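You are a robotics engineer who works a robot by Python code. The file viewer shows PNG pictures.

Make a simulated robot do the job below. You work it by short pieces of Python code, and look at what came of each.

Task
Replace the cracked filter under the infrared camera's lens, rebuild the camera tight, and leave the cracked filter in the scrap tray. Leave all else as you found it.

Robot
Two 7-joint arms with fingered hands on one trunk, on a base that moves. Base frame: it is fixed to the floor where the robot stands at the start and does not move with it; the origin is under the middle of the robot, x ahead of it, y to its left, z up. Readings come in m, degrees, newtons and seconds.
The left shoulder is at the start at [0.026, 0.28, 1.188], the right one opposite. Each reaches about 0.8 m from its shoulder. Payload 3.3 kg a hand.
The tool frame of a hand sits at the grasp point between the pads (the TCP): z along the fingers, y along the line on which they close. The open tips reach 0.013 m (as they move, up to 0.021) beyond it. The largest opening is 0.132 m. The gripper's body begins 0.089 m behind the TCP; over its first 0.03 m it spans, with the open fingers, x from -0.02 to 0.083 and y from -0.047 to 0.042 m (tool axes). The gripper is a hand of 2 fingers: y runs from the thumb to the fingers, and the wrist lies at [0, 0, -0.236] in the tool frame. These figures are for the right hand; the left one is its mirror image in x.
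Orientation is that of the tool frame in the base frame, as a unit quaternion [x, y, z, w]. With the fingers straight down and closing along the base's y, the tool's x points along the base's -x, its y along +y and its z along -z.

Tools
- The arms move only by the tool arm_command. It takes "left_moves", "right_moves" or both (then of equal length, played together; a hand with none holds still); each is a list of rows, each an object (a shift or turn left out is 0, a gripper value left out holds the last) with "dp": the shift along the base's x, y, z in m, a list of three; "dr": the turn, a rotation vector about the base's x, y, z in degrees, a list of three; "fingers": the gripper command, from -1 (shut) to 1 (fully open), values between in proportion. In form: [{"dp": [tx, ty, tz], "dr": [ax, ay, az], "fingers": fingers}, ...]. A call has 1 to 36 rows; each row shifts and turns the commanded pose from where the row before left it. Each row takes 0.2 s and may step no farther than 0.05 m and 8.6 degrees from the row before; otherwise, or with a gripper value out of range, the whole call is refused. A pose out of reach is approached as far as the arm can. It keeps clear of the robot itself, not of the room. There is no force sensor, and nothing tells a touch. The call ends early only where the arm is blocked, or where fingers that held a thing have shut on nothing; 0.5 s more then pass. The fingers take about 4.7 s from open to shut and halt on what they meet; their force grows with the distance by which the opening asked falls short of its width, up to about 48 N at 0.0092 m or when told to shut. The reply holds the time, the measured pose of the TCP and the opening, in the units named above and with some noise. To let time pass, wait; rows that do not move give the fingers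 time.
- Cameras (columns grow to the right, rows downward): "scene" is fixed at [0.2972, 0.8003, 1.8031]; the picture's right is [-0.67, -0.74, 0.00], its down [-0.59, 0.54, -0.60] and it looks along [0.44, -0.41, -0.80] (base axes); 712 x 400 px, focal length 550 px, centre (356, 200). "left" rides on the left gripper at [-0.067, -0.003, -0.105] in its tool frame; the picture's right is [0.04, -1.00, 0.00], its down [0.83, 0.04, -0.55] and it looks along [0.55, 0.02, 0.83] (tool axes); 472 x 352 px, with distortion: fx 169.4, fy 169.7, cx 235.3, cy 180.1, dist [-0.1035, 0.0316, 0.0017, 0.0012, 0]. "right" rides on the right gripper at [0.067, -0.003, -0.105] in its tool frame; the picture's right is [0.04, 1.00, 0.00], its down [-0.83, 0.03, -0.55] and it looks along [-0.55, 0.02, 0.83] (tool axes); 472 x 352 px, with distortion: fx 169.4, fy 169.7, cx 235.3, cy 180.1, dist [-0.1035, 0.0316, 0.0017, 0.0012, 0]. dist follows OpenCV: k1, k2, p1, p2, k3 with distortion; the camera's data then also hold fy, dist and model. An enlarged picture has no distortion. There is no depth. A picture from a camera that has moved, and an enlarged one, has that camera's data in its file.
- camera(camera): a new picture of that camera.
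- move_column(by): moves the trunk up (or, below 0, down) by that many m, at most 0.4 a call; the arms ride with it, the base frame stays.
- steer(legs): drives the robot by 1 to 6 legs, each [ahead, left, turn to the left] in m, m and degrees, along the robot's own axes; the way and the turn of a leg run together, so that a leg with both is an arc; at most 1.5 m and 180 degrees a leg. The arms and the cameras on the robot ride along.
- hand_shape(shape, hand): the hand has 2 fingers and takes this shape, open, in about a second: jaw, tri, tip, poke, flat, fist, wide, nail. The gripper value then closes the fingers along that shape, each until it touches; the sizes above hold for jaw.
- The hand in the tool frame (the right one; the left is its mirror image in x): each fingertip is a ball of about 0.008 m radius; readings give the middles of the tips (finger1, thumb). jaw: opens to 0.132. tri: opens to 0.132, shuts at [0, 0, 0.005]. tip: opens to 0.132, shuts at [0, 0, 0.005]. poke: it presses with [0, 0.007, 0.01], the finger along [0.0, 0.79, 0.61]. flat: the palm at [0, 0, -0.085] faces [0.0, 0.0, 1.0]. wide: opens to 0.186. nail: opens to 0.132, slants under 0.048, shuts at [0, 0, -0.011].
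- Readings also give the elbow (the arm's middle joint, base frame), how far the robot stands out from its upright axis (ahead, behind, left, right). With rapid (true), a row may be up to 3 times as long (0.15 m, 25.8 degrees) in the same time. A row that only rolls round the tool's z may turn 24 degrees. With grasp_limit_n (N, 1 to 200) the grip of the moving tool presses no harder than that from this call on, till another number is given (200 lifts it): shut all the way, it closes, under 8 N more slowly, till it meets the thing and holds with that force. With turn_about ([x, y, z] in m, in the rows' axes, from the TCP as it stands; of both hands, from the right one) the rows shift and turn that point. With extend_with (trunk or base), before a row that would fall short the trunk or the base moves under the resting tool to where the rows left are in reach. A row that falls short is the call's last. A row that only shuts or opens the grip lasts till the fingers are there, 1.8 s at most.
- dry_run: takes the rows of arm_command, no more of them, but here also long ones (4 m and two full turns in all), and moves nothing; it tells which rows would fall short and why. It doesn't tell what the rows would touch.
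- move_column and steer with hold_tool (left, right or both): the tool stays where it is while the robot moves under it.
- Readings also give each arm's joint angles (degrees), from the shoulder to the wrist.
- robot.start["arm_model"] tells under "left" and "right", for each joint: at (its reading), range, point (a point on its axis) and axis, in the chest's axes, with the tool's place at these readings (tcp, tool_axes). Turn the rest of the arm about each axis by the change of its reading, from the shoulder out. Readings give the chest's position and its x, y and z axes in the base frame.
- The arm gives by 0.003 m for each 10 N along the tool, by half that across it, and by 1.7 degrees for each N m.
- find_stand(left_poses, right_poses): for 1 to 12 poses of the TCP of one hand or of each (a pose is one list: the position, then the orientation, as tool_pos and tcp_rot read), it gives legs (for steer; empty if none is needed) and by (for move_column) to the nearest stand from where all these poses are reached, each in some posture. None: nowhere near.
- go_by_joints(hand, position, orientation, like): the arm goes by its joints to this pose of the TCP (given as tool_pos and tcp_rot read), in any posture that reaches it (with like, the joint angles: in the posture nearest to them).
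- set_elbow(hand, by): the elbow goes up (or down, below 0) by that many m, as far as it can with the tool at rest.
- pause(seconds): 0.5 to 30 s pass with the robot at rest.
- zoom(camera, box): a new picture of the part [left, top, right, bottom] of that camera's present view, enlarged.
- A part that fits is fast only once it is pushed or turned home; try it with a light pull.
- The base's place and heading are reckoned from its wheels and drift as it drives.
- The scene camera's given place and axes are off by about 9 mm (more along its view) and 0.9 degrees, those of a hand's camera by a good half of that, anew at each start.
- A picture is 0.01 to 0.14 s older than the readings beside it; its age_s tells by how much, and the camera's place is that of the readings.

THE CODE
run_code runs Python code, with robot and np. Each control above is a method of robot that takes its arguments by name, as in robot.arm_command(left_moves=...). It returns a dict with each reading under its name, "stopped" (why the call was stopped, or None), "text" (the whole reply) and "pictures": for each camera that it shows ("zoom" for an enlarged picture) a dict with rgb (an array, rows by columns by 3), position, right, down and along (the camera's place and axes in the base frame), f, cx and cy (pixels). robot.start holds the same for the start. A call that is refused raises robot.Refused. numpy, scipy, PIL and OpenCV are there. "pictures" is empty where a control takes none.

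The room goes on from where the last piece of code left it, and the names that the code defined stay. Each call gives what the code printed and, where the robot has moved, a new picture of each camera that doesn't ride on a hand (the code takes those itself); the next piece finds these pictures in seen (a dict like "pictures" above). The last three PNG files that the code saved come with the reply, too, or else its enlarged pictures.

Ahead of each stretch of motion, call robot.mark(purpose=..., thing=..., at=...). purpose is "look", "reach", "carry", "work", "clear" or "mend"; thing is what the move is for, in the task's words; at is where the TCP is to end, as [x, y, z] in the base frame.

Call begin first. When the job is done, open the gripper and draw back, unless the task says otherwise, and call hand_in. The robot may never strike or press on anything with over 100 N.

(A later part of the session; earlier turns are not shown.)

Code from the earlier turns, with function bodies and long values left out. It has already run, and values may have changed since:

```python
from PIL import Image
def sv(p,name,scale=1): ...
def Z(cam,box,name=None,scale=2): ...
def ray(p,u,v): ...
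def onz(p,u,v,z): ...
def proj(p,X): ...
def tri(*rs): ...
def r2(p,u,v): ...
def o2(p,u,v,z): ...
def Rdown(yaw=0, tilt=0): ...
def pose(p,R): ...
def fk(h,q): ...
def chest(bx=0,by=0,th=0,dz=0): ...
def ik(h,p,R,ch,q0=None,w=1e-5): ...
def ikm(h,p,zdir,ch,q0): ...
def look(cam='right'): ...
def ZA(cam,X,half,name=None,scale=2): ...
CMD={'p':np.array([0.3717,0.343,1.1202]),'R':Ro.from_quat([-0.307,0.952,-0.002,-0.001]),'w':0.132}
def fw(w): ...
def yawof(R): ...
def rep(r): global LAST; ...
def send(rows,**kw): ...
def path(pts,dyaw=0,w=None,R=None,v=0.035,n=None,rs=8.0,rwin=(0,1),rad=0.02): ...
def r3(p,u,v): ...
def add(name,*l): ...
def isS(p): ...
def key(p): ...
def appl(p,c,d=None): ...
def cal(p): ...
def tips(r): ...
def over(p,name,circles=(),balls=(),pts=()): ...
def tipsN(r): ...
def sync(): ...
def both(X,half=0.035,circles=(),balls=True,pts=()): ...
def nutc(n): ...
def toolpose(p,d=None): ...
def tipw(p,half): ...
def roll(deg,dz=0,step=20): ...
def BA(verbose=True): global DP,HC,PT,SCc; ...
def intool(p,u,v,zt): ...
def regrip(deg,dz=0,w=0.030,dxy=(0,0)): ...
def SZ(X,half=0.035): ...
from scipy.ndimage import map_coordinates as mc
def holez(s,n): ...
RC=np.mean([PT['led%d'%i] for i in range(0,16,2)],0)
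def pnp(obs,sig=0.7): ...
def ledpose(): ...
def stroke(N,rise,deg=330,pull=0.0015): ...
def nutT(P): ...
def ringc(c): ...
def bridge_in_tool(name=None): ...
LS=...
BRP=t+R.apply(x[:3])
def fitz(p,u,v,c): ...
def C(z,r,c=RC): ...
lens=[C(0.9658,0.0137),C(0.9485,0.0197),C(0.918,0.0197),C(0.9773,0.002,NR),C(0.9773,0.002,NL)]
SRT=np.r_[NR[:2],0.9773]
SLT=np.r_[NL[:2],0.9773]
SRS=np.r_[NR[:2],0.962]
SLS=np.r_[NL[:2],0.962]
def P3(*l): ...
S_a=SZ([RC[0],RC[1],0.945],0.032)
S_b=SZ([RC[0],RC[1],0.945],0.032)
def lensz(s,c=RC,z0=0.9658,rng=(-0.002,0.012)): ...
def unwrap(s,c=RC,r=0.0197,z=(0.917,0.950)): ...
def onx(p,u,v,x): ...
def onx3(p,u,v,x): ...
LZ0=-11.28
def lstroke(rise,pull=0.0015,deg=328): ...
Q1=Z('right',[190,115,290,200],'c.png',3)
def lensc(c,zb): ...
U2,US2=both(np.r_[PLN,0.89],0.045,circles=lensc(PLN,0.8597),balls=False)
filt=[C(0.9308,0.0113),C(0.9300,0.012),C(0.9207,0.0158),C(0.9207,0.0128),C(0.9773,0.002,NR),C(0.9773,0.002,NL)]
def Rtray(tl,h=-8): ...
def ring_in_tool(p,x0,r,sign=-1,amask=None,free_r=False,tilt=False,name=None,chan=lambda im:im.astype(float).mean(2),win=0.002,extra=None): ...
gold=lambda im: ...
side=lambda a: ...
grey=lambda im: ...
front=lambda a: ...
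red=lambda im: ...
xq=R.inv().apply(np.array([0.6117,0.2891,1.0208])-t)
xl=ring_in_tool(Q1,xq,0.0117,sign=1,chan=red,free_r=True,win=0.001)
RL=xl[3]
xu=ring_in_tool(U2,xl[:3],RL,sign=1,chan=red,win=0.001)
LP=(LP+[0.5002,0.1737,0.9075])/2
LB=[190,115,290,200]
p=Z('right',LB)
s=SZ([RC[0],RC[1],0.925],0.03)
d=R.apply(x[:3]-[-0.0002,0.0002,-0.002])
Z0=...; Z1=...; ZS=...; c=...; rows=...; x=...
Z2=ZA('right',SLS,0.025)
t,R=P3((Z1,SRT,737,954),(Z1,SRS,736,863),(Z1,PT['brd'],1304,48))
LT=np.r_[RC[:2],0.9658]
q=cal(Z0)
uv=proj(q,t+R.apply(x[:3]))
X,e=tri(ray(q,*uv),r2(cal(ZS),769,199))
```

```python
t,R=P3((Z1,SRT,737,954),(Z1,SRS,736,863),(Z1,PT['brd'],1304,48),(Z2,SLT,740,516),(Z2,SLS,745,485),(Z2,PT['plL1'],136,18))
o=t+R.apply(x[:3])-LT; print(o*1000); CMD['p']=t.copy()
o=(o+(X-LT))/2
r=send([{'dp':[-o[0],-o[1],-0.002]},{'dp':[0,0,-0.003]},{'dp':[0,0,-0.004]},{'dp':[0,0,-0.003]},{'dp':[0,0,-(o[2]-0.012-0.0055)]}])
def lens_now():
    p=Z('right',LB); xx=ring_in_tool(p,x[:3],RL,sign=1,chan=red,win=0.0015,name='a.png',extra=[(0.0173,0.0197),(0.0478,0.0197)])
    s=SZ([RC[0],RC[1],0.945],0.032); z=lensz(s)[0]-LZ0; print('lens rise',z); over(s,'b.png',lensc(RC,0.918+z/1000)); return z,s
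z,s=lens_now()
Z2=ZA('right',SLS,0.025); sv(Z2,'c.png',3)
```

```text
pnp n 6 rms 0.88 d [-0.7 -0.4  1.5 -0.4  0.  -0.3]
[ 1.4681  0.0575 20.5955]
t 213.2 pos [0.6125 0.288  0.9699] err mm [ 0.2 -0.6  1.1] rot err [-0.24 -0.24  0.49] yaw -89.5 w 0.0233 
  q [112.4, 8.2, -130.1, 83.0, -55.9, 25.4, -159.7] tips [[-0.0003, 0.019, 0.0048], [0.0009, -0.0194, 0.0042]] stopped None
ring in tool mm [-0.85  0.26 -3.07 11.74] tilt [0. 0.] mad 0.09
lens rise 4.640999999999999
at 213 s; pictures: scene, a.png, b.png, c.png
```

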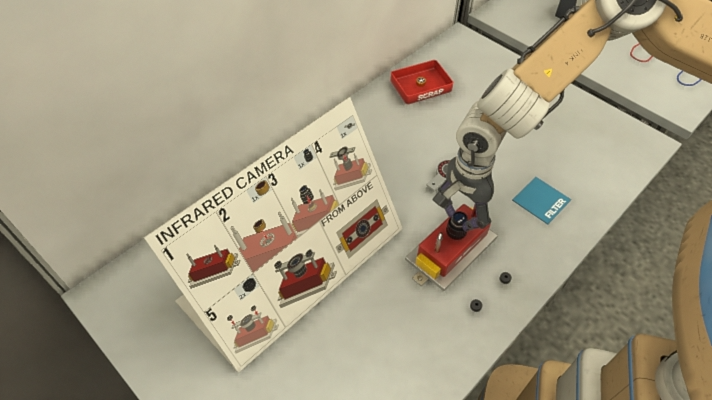

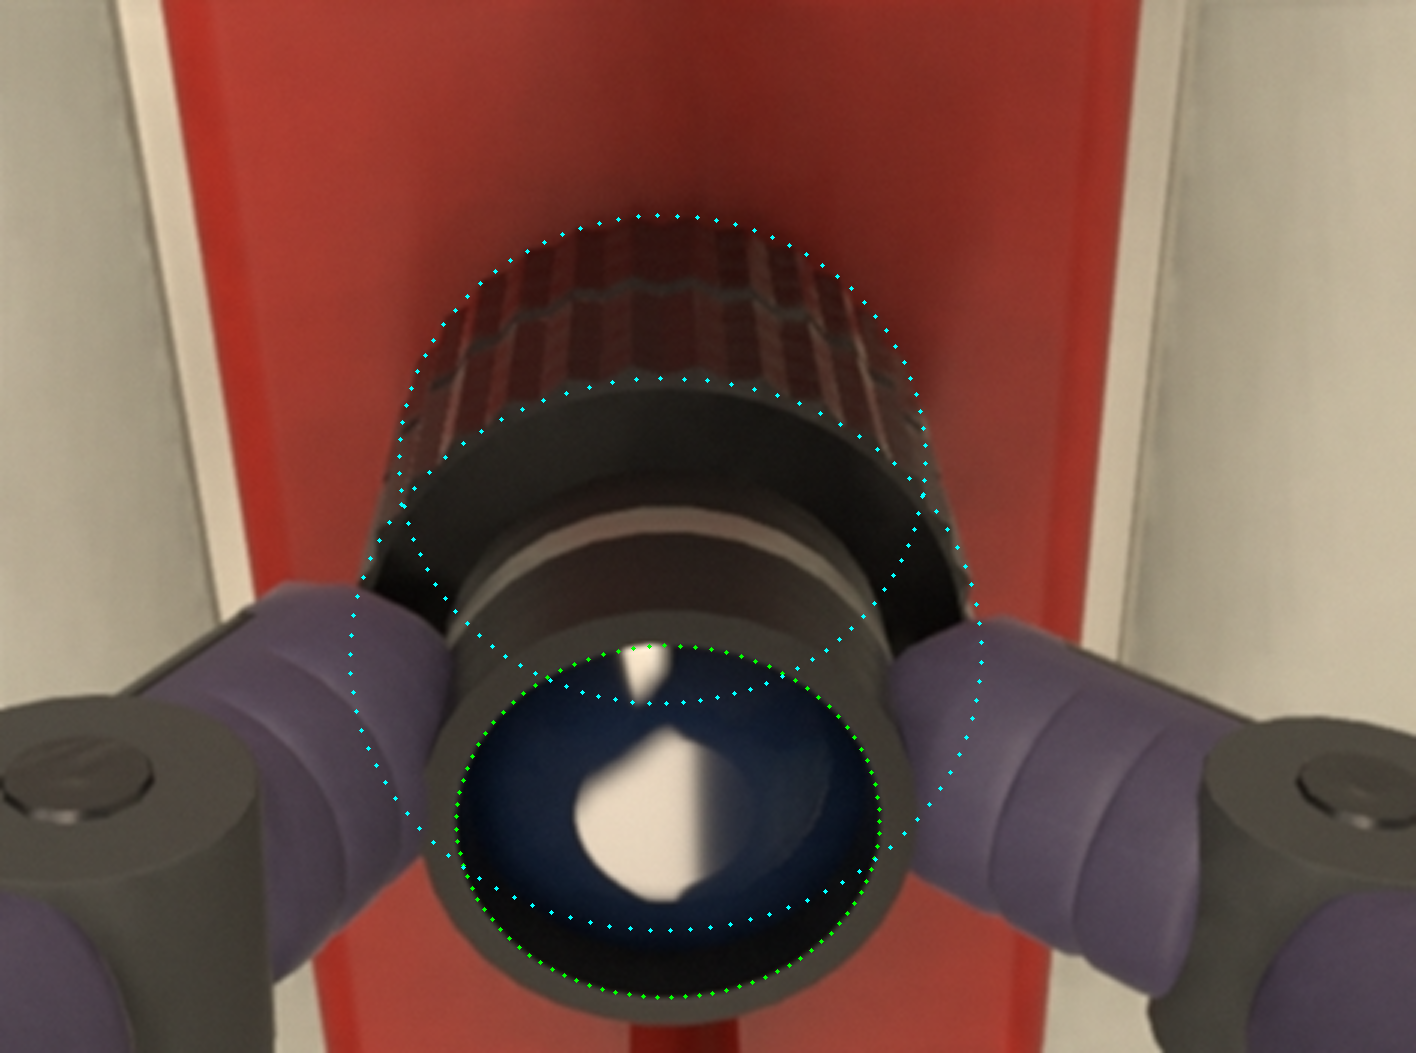

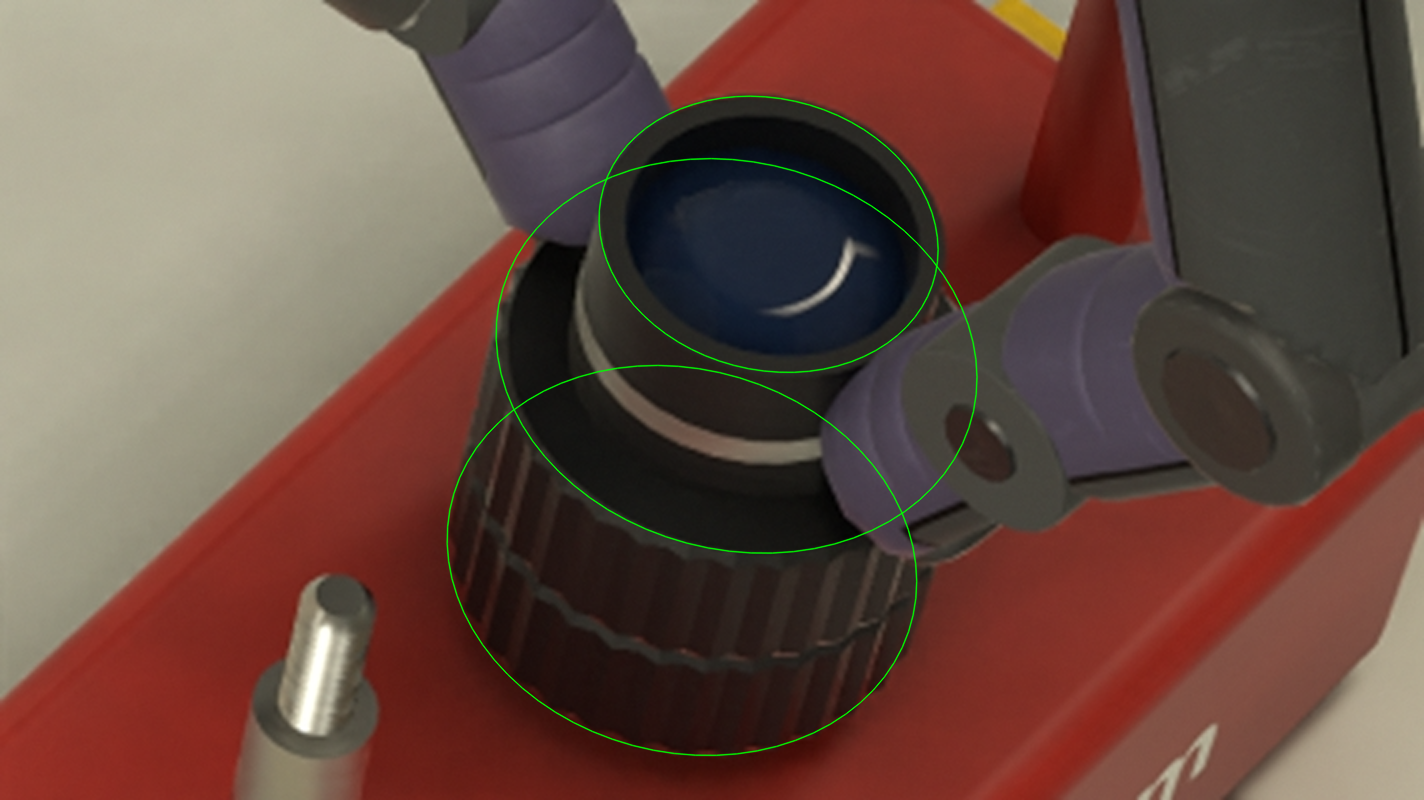

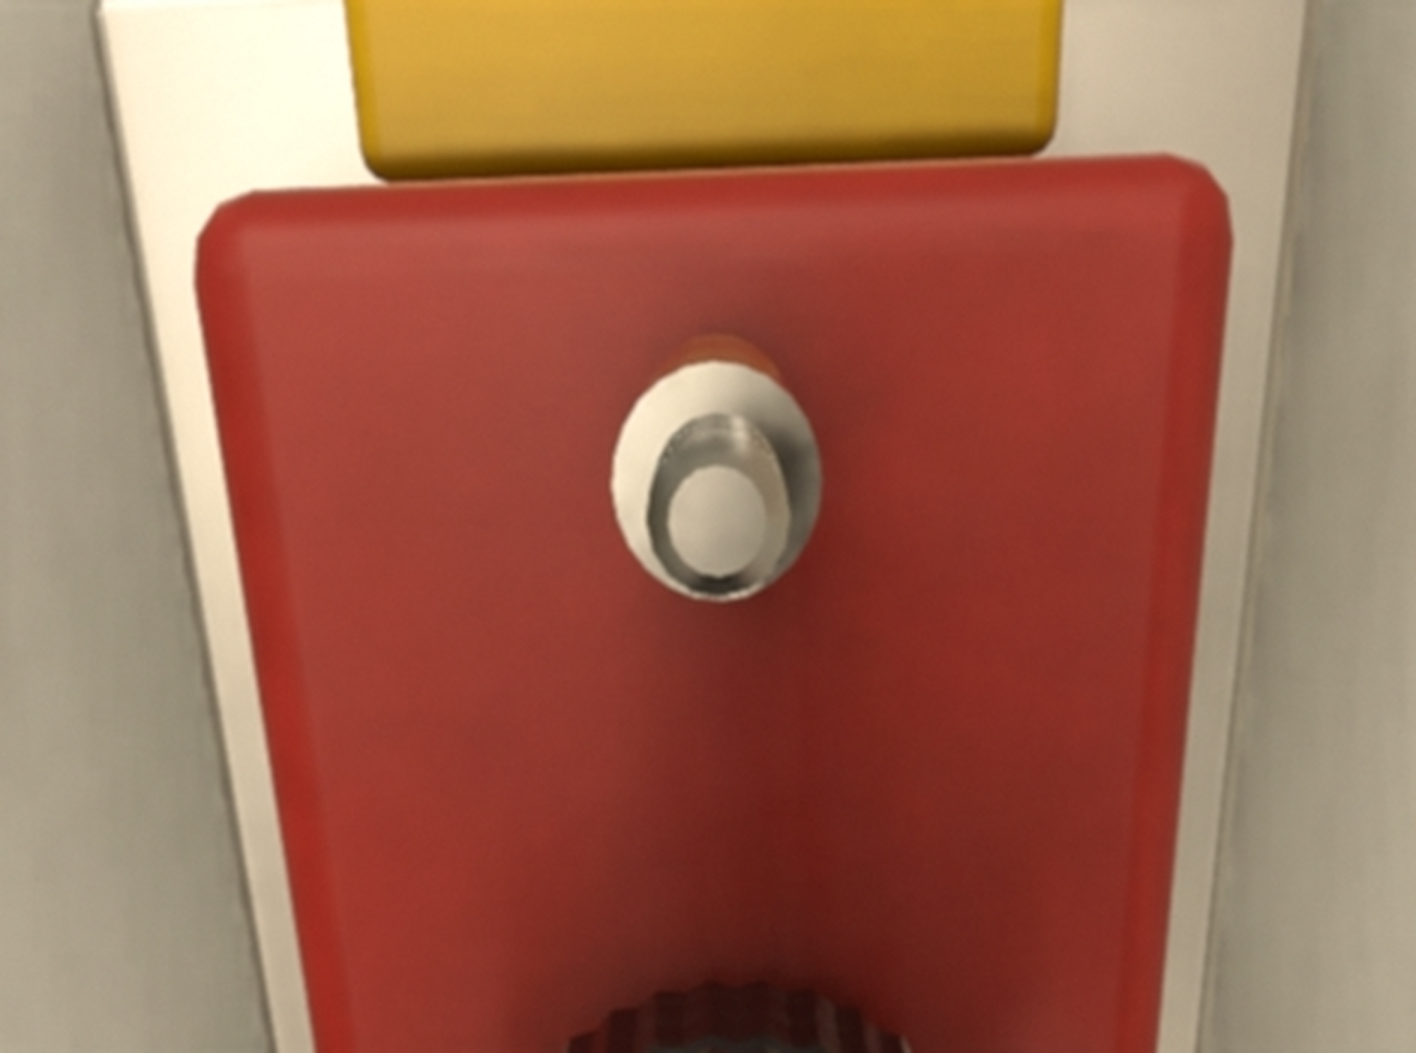

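```python
robot.mark(purpose='work',thing='lens',at=[RC[0],RC[1],0.965])
r=send([{'dp':[0.0001,0,-0.002]},{'dp':[0,0,-0.0015]}])
z,s=lens_now()
if z<3.6:
    r=send([{'dp':[0,0,-0.0002],'dr':[0,0,-8]},{'dp':[0,0,-0.0002],'dr':[0,0,-14]}]+roll(-303,-0.0007,step=21))
    z,s=lens_now()
```

```text
t 214.0 pos [0.6118 0.2882 0.9659] err mm [-0.6 -0.4  0.6] rot err [-0.16 -0.32  0.49] yaw -89.5 w 0.0233 
  q [112.0, 8.2, -130.2, 82.8, -55.7, 25.1, -159.8] tips [[-0.0003, 0.019, 0.0048], [0.0009, -0.0194, 0.0042]] stopped None
ring in tool mm [-0.81  0.28 -3.2  11.74] tilt [0. 0.] mad 0.10
lens rise 2.349
t 217.8 pos [0.612  0.2884 0.9647] err mm [-0.4 -0.2  0.5] rot err [-0.36  0.06  0.33] yaw -54.7 w 0.0234 
  q [102.2, 12.4, -111.0, 77.3, -74.6, 14.9, 155.3] tips [[-0.0003, 0.019, 0.0048], [0.0009, -0.0194, 0.0042]] stopped None
ring in tool mm [-0.78  0.16 -3.48 11.74] tilt [0. 0.] mad 0.10
lens rise 1.6739999999999995
at 218 s; pictures: scene, a.png, b.png
```

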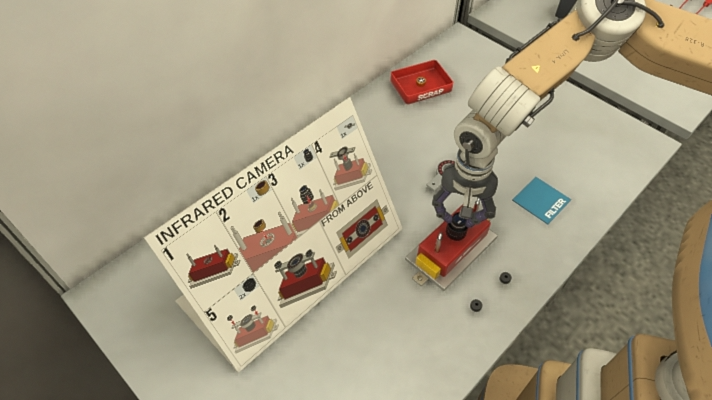

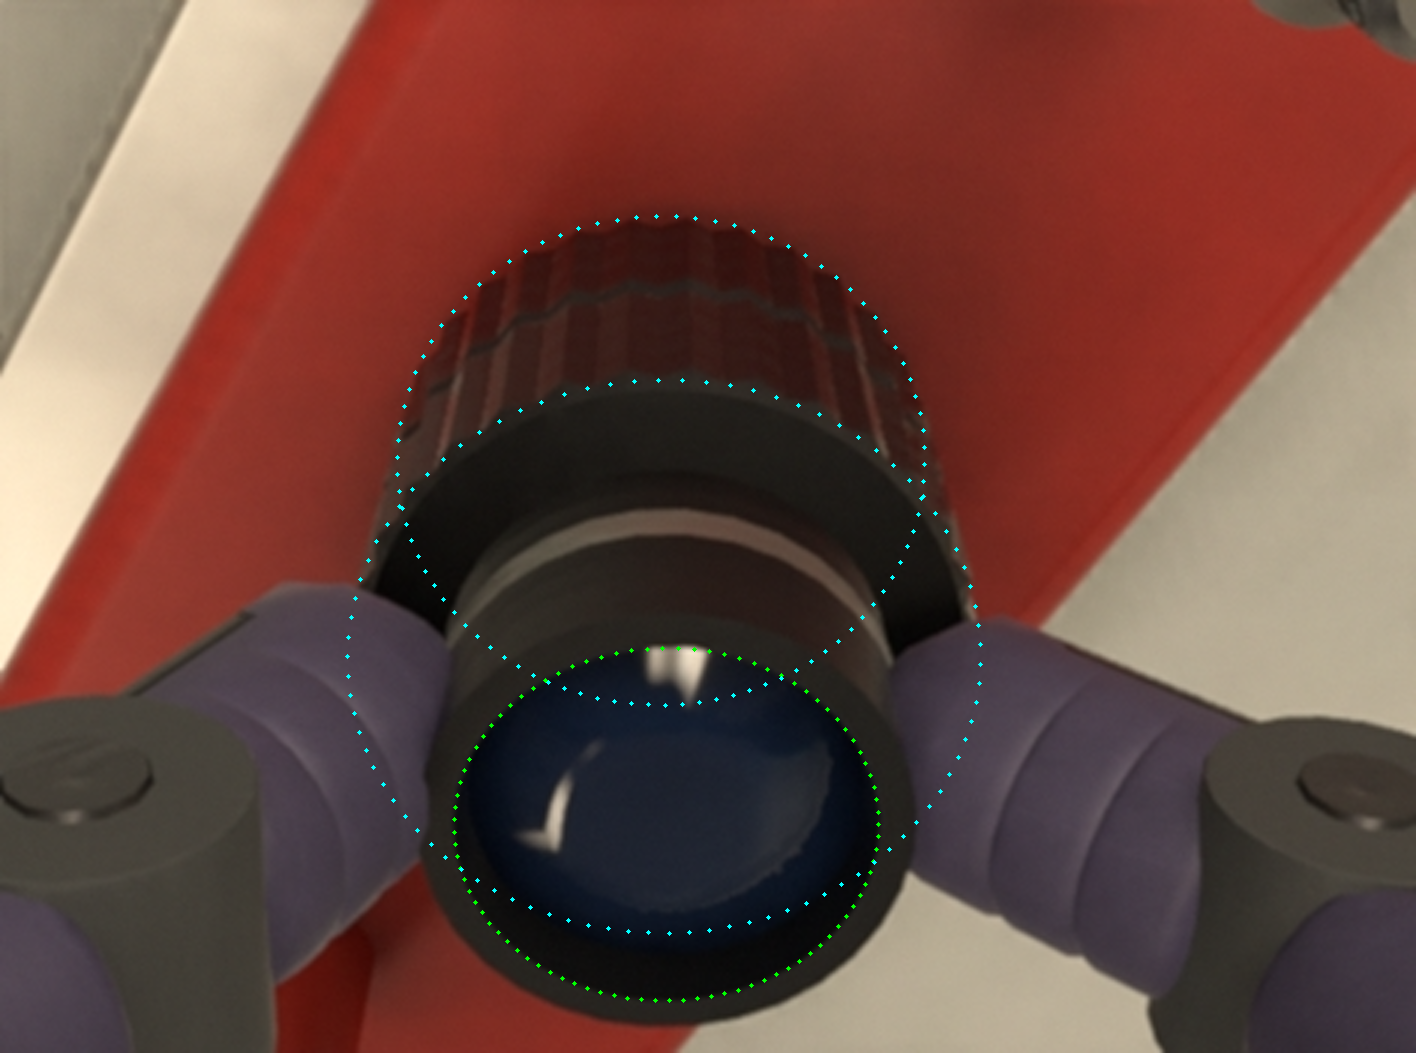

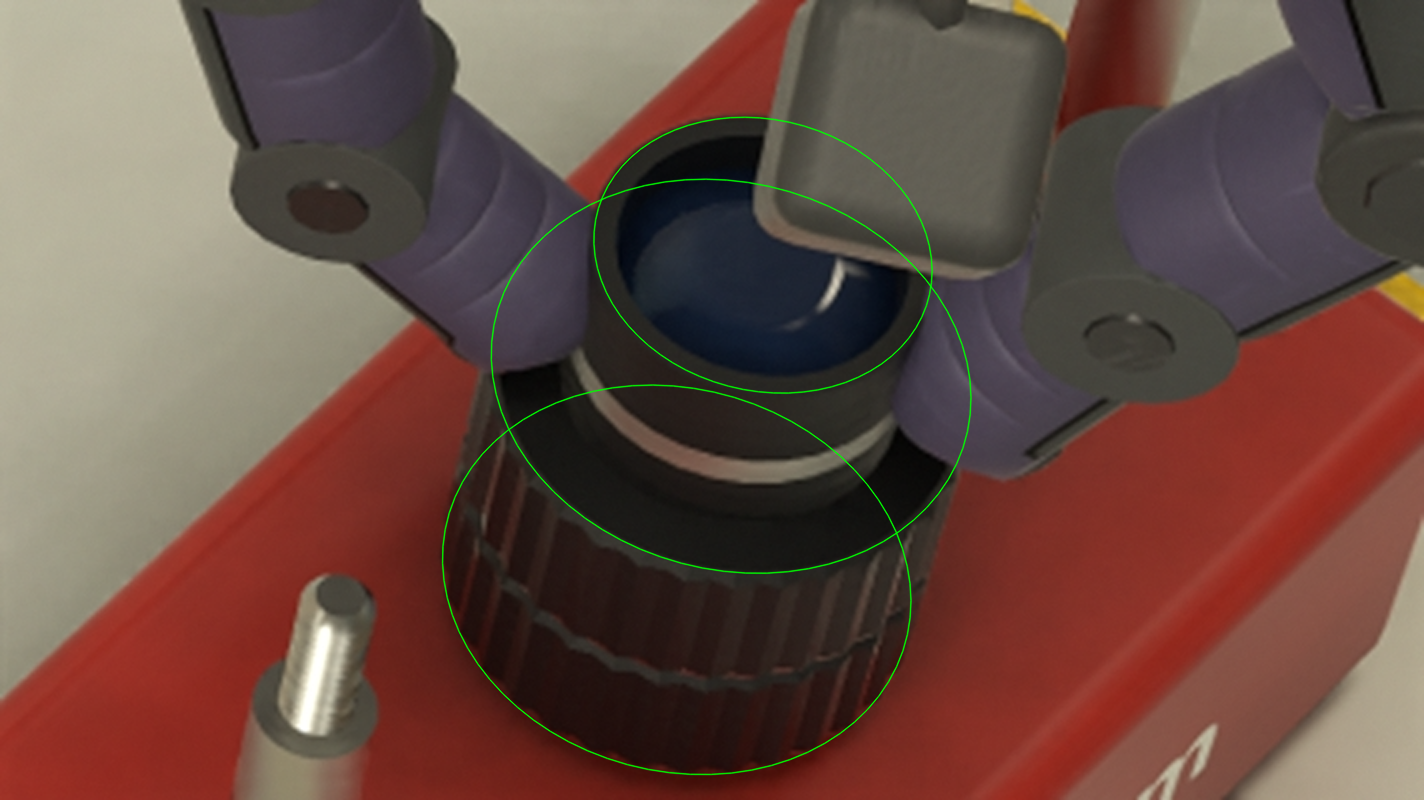

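```python
for k in range(2):
    up=0.0012 if k==0 else 0.0002
    r=send(regrip(327,up,w=0.034,dxy=(0.0001,-0.0004) if k==0 else (0,0))+roll(-327,-0.0008,step=22))
    zp=z; z,s=lens_now()
    if r['stopped'] or abs(zp-z-0.72)>0.25: break
```

```text
t 226.1 pos [0.6118 0.2891 0.9647] err mm [-0.7  0.9  0.1] rot err [-0.2   0.11  0.33] yaw -54.7 w 0.0233 
  q [103.2, 12.4, -113.2, 78.0, -72.5, 16.2, 156.0] tips [[-0.0003, 0.019, 0.0048], [0.0009, -0.0194, 0.0042]] stopped None
ring in tool mm [  4.07  -0.1  -10.5   11.74] tilt [0. 0.] mad 0.97
lens rise 0.879999999999999
t 234.5 pos [0.6106 0.2881 0.9635] err mm [-1.9 -0.1 -0.5] rot err [-0.26  0.    0.33] yaw -54.7 w 0.0229 
  q [101.2, 12.8, -109.5, 77.1, -75.7, 13.6, 154.7] tips [[-0.0003, 0.019, 0.0048], [0.0009, -0.0194, 0.0042]] stopped None
ring in tool mm [-0.3   0.6  -3.82 11.74] tilt [0. 0.] mad 0.07
lens rise 0.1899999999999995
at 234 s; pictures: scene, a.png, b.png
```

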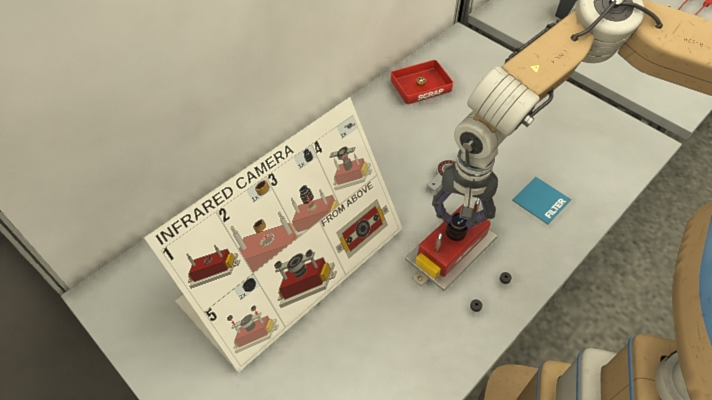

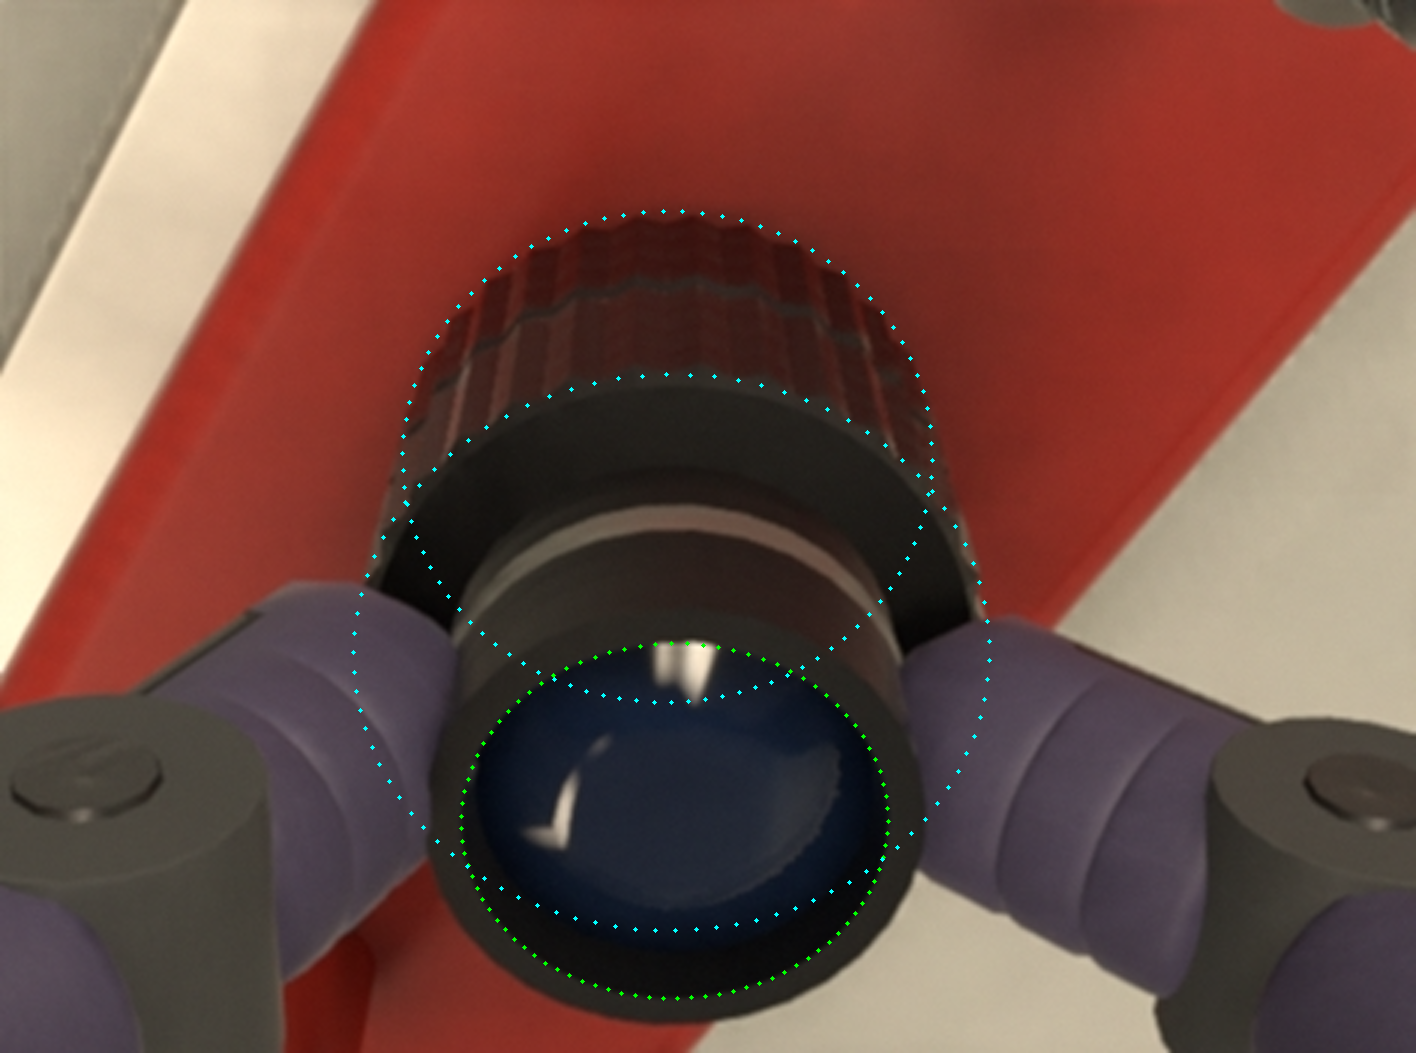

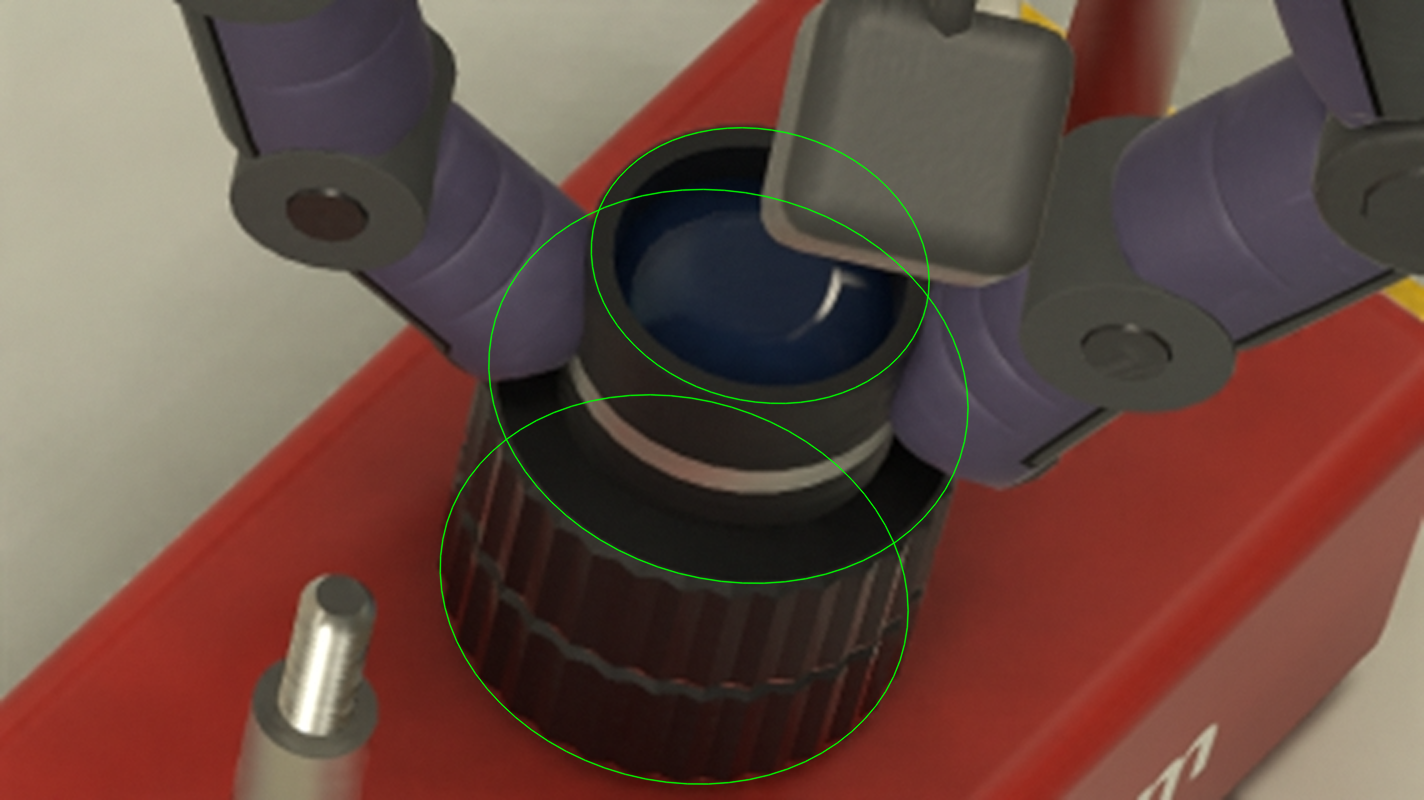

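```python
def phase(s,c=RC,r=0.0197,zr=(0.921,0.945),ar=(-62,5.5),n=32):
    q=cal(s); a0=np.arctan2(*(q['position']-c)[1::-1]); a=np.radians(np.linspace(ar[0],ar[1],400)); zs=np.linspace(*zr,40)
    A,Zz=np.meshgrid(a+a0,zs); X=np.stack([c[0]+r*np.cos(A),c[1]+r*np.sin(A),Zz],-1).reshape(-1,3)
    g=np.median(mc(s['rgb'].astype(float).mean(2),(proj(q,X)-.5).T[::-1],order=1).reshape(A.shape),0)
    g=g-np.polyval(np.polyfit(a,g,2),a); F=(g*np.hanning(400)*np.exp(1j*n*a)).sum()
    return float(np.degrees(np.angle(F))/n),float(abs(F)/200)
print([phase(k) for k in (LS,S_a,S_b,s)])
r=send(regrip(270,0.0008,w=0.034,dxy=(0.0004,0))+roll(-85,-0.0002,step=17),grasp_limit_n=30)
z,s=lens_now(); ph=phase(s)[0]; print(ph)
def wrap(d,per): return (d+per/2)%per-per/2
UW=[unwrap(s)]; stall=0
for k in range(9):
    r=send([{'dr':[0,0,-5]}]); s=SZ([RC[0],RC[1],0.945],0.032); p2,amp=phase(s); d=wrap(p2-ph+2.5,11.25)-2.5; ph=p2; UW.append(unwrap(s))
    print('== lens turned %.1f'%d,'amp %.1f'%amp,'rise',lensz(s)[0]-LZ0)
    stall=stall+1 if abs(d)<1.5 else 0
    if stall>=2 or r['stopped']: break
Image.fromarray(np.vstack([u[::2] for u in UW])).save('c.png')
```

```text
[(4.876661002905733, 1.9566408313630714), (4.994683257261859, 1.54123849837337), (-1.7323135901131161, 1.2702395447896577), (-0.5033339910207691, 1.8718663600975238)]
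t 240.4 pos [0.6115 0.289  0.9626] err mm [-1.4  0.8 -2. ] rot err [-0.21  0.35  0.56] yaw 130.6 w 0.0227 
  q [103.6, 12.2, -114.6, 78.1, -71.2, 17.1, -28.8] tips [[-0.0003, 0.019, 0.0048], [0.0006, -0.0181, 0.0045]] stopped None
ring in tool mm [ 0.37  0.69 -3.46 11.74] tilt [0. 0.] mad 0.13
lens rise 0.02200000000000024
5.454029236978048
t 240.8 pos [0.6115 0.289  0.9627] err mm [-1.4  0.8 -1.9] rot err [0.15 0.05 0.74] yaw 125.7 w 0.0227 
  q [103.2, 12.5, -113.5, 78.2, -71.9, 16.2, -24.2] tips [[-0.0003, 0.019, 0.0048], [0.0006, -0.0181, 0.0045]] stopped None
== lens turned -1.6 amp 1.6 rise 0.013999999999999346
t 241.4 pos [0.6116 0.2889 0.9627] err mm [-1.3  0.7 -1.9] rot err [-0.24  0.27  0.92] yaw 120.9 w 0.0227 
  q [104.6, 11.9, -115.8, 78.5, -70.2, 17.9, -18.4] tips [[-0.0003, 0.019, 0.0048], [0.0006, -0.0181, 0.0045]] stopped None
== lens turned -3.7 amp 1.4 rise 0.010999999999999233
t 241.9 pos [0.6114 0.289  0.9626] err mm [-1.5  0.8 -2. ] rot err [-0.16 -0.04  0.89] yaw 115.9 w 0.0227 
  q [104.1, 12.2, -114.7, 78.7, -71.0, 16.9, -13.5] tips [[-0.0003, 0.019, 0.0048], [0.0002, -0.0185, 0.0039]] stopped None
== lens turned -4.0 amp 1.5 rise -0.02800000000000047
t 242.4 pos [0.6113 0.2893 0.9627] err mm [-1.6  1.1 -1.9] rot err [-0.35  0.1   1.19] yaw 111.2 w 0.0226 
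  q [103.6, 12.1, -113.9, 78.2, -71.9, 16.6, -9.4] tips [[-0.0003, 0.019, 0.0048], [0.0002, -0.0185, 0.0039]] stopped None
== lens turned -3.0 amp 1.8 rise -0.04499999999999993
t 243.0 pos [0.6113 0.289  0.9627] err mm [-1.6  0.8 -1.9] rot err [ 0.02 -0.16  0.85] yaw 105.8 w 0.0226 
  q [103.1, 12.8, -112.7, 78.8, -72.6, 15.4, -4.2] tips [[-0.0005, 0.0176, 0.0061], [0.0002, -0.0185, 0.0039]] stopped None
== lens turned -3.9 amp 1.5 rise -0.030000000000001137
t 243.7 pos [0.6113 0.2892 0.9627] err mm [-1.6  1.  -1.9] rot err [-0.09  0.07  1.12] yaw 101.1 w 0.0226 
  q [104.8, 11.9, -116.2, 79.2, -69.6, 17.6, 2.0] tips [[-0.0005, 0.0176, 0.0061], [0.0002, -0.0185, 0.0039]] stopped None
== lens turned -4.4 amp 1.5 rise -0.05400000000000027
t 244.3 pos [0.613  0.2897 0.9649] err mm [0.1 1.5 0.3] rot err [-0.01  0.16  1.  ] yaw 96.0 w 0.0223 
  q [104.2, 12.0, -115.2, 78.5, -70.5, 17.4, 6.4] tips [[-0.0005, 0.0176, 0.0061], [0.0002, -0.0185, 0.0039]] stopped None
== lens turned -0.1 amp 1.5 rise -0.053000000000000824
t 244.9 pos [0.6128 0.2902 0.965 ] err mm [-0.1  2.   0.4] rot err [-0.    0.16  1.13] yaw 91.1 w 0.0223 
  q [103.8, 12.3, -114.2, 78.5, -71.3, 16.8, 10.9] tips [[-0.0005, 0.0176, 0.0061], [0.0002, -0.0185, 0.0039]] stopped None
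== lens turned 0.1 amp 1.3 rise -0.04800000000000004
at 245 s; pictures: scene, a.png, b.png, c.png
```

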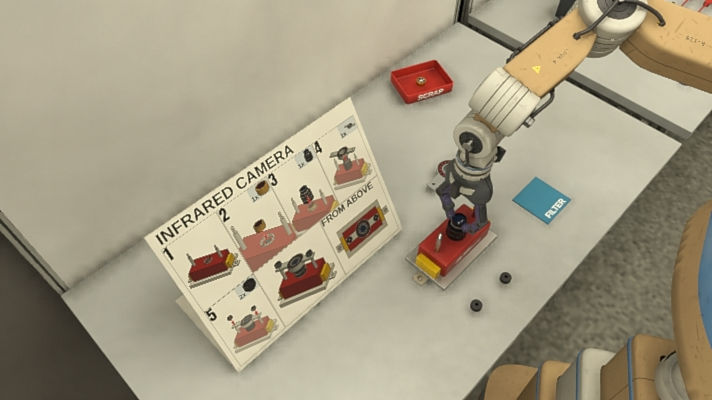

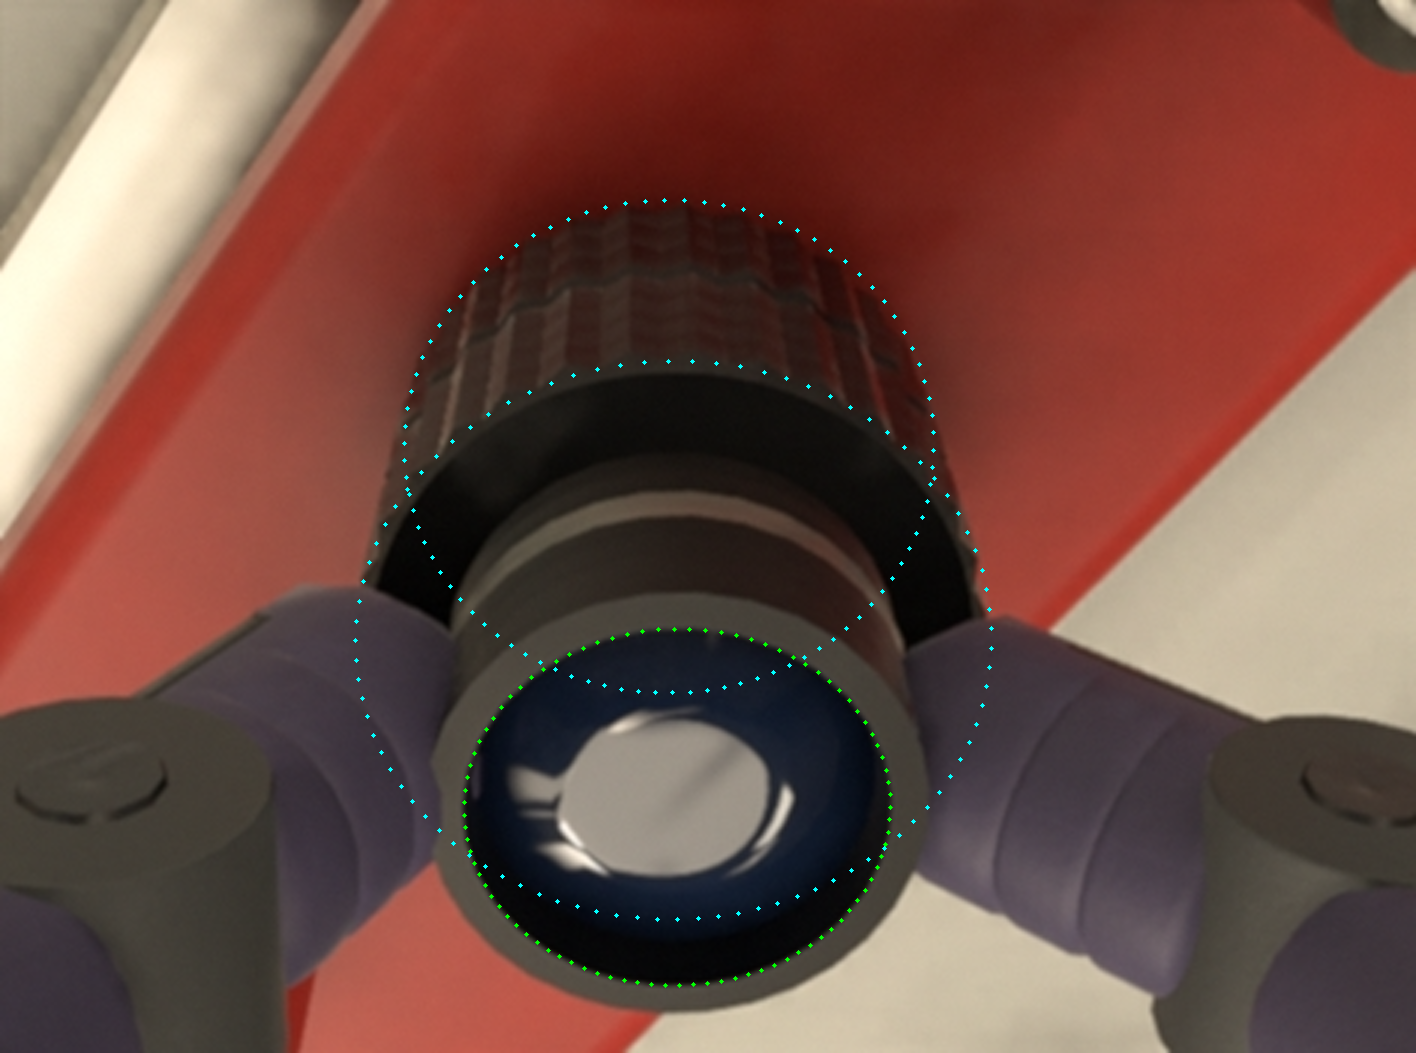

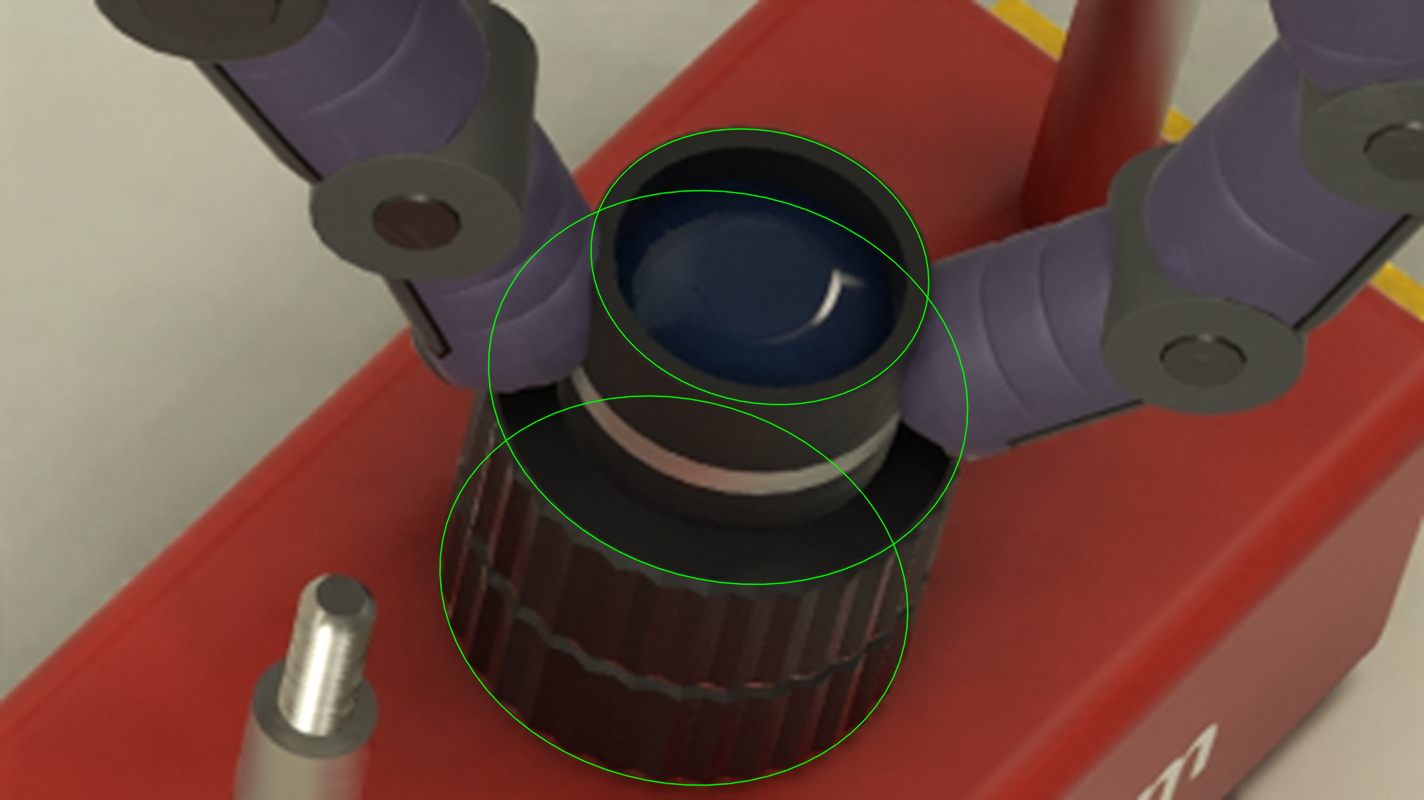

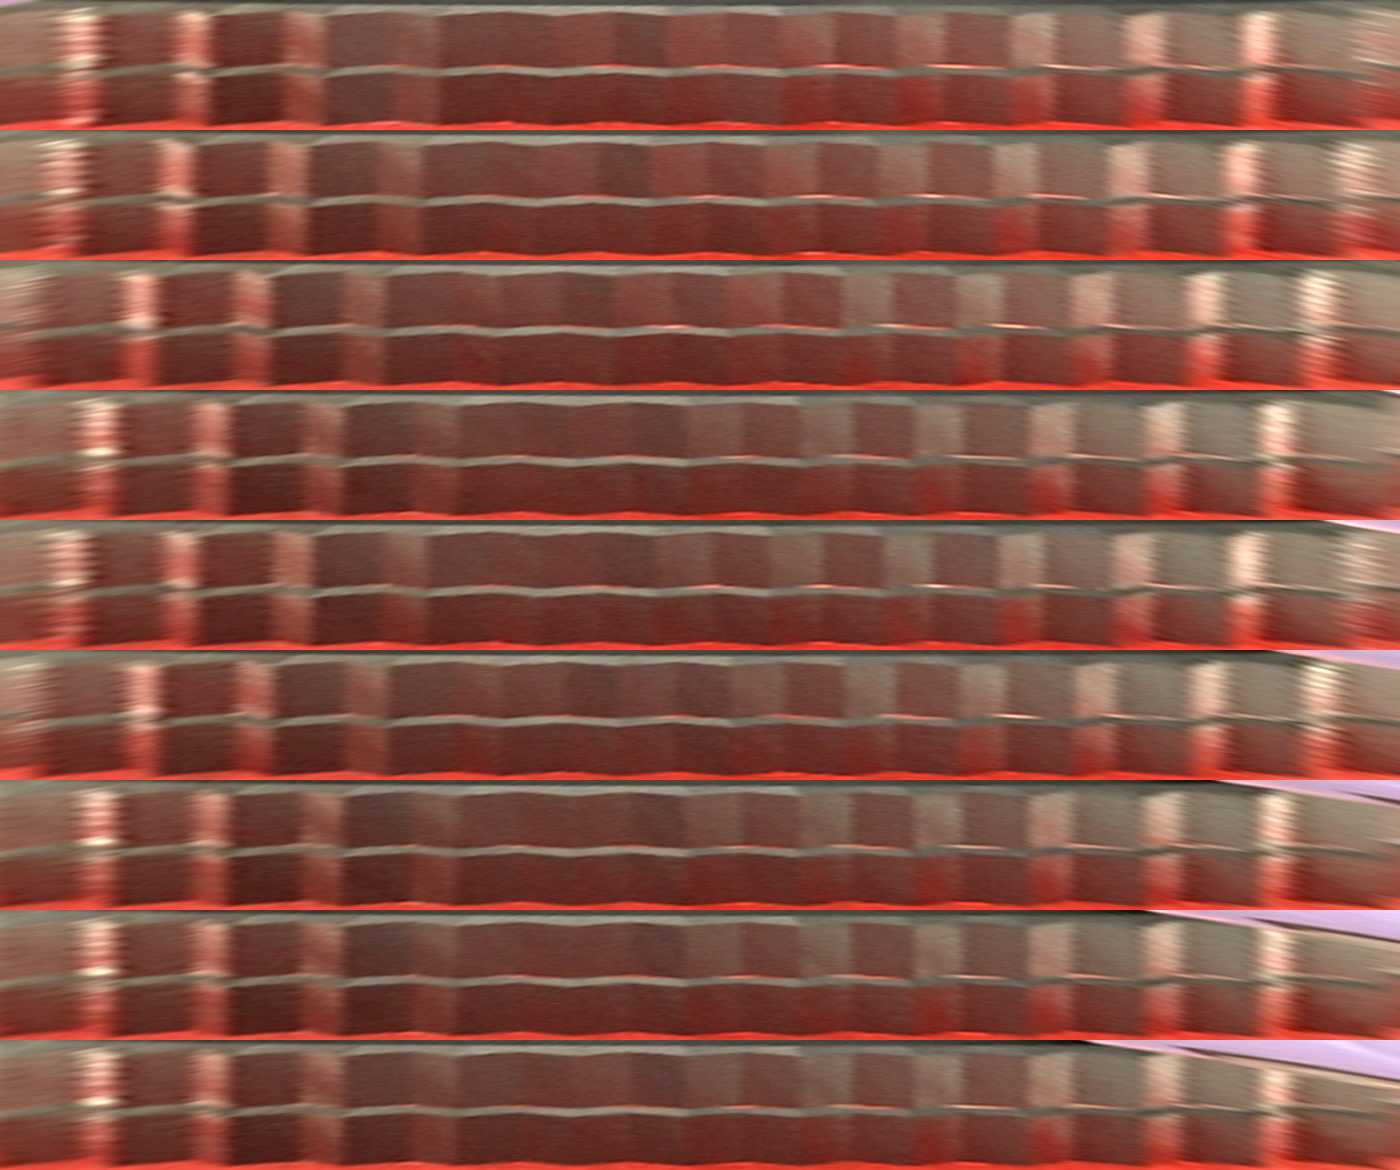

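```python
robot.mark(purpose='clear',thing='lens',at=[RC[0],RC[1],0.965])
r=send([{'fingers':fw(0.040)}]); s=SZ([RC[0],RC[1],0.945],0.032); print(ph,phase(s),lensz(s)[0]-LZ0); PHL=phase(s)[0]
t=(toolpose(look()[1])[0]+np.array(r['right_tool_pos'])+CMD['p'])/3; CMD['p']=t.copy()
robot.mark(purpose='reach',thing='LED ring bridge',at=[BRP[0],BRP[1],0.875])
rows=path([[t[0],t[1],1.015],[0.70,0.22,1.015],[BRP[0],BRP[1],0.97],[BRP[0],BRP[1],0.878]],R=Rdown(94.8),v=0.03,rad=0.03)
for w in rows[2:]: w['fingers']=fw(0.072)
r=send(rows); x=bridge_in_tool('a.png')
s=SZ([RC[0],RC[1],0.945],0.032); print(phase(s),lensz(s)[0]-LZ0); over(s,'b.png',lens)
```

```text
t 246.0 pos [0.6117 0.2881 0.9644] err mm [-1.2 -0.1 -0.2] rot err [-0.24  0.24  0.4 ] yaw 90.4 w 0.0416 
  q [103.7, 12.2, -114.1, 78.3, -71.6, 16.9, 11.4] tips [[-0.0001, 0.0274, 0.0055], [0.0004, -0.0294, 0.0046]] stopped None
-3.9357789407797346 (-3.973930796763321, 1.6225420998667466) -0.06099999999999994
t 249.8 pos [0.75   0.1524 0.8806] err mm [-0.9 -0.5  2.6] rot err [0.16 0.01 0.47] yaw 95.3 w 0.071 
  q [93.9, 28.7, -125.1, 61.1, -60.8, 17.9, -23.3] tips [[0.0001, 0.0441, 0.0048], [0.0, -0.0444, 0.0053]] stopped None
bridge in tool n 16 rms 0.10 mm [ 0.75 -0.44  4.07] deg [-0.11 -0.25 -0.01]
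(-4.038652673757709, 1.6331487284107025) -0.04400000000000048
at 250 s; pictures: scene, a.png, b.png
```

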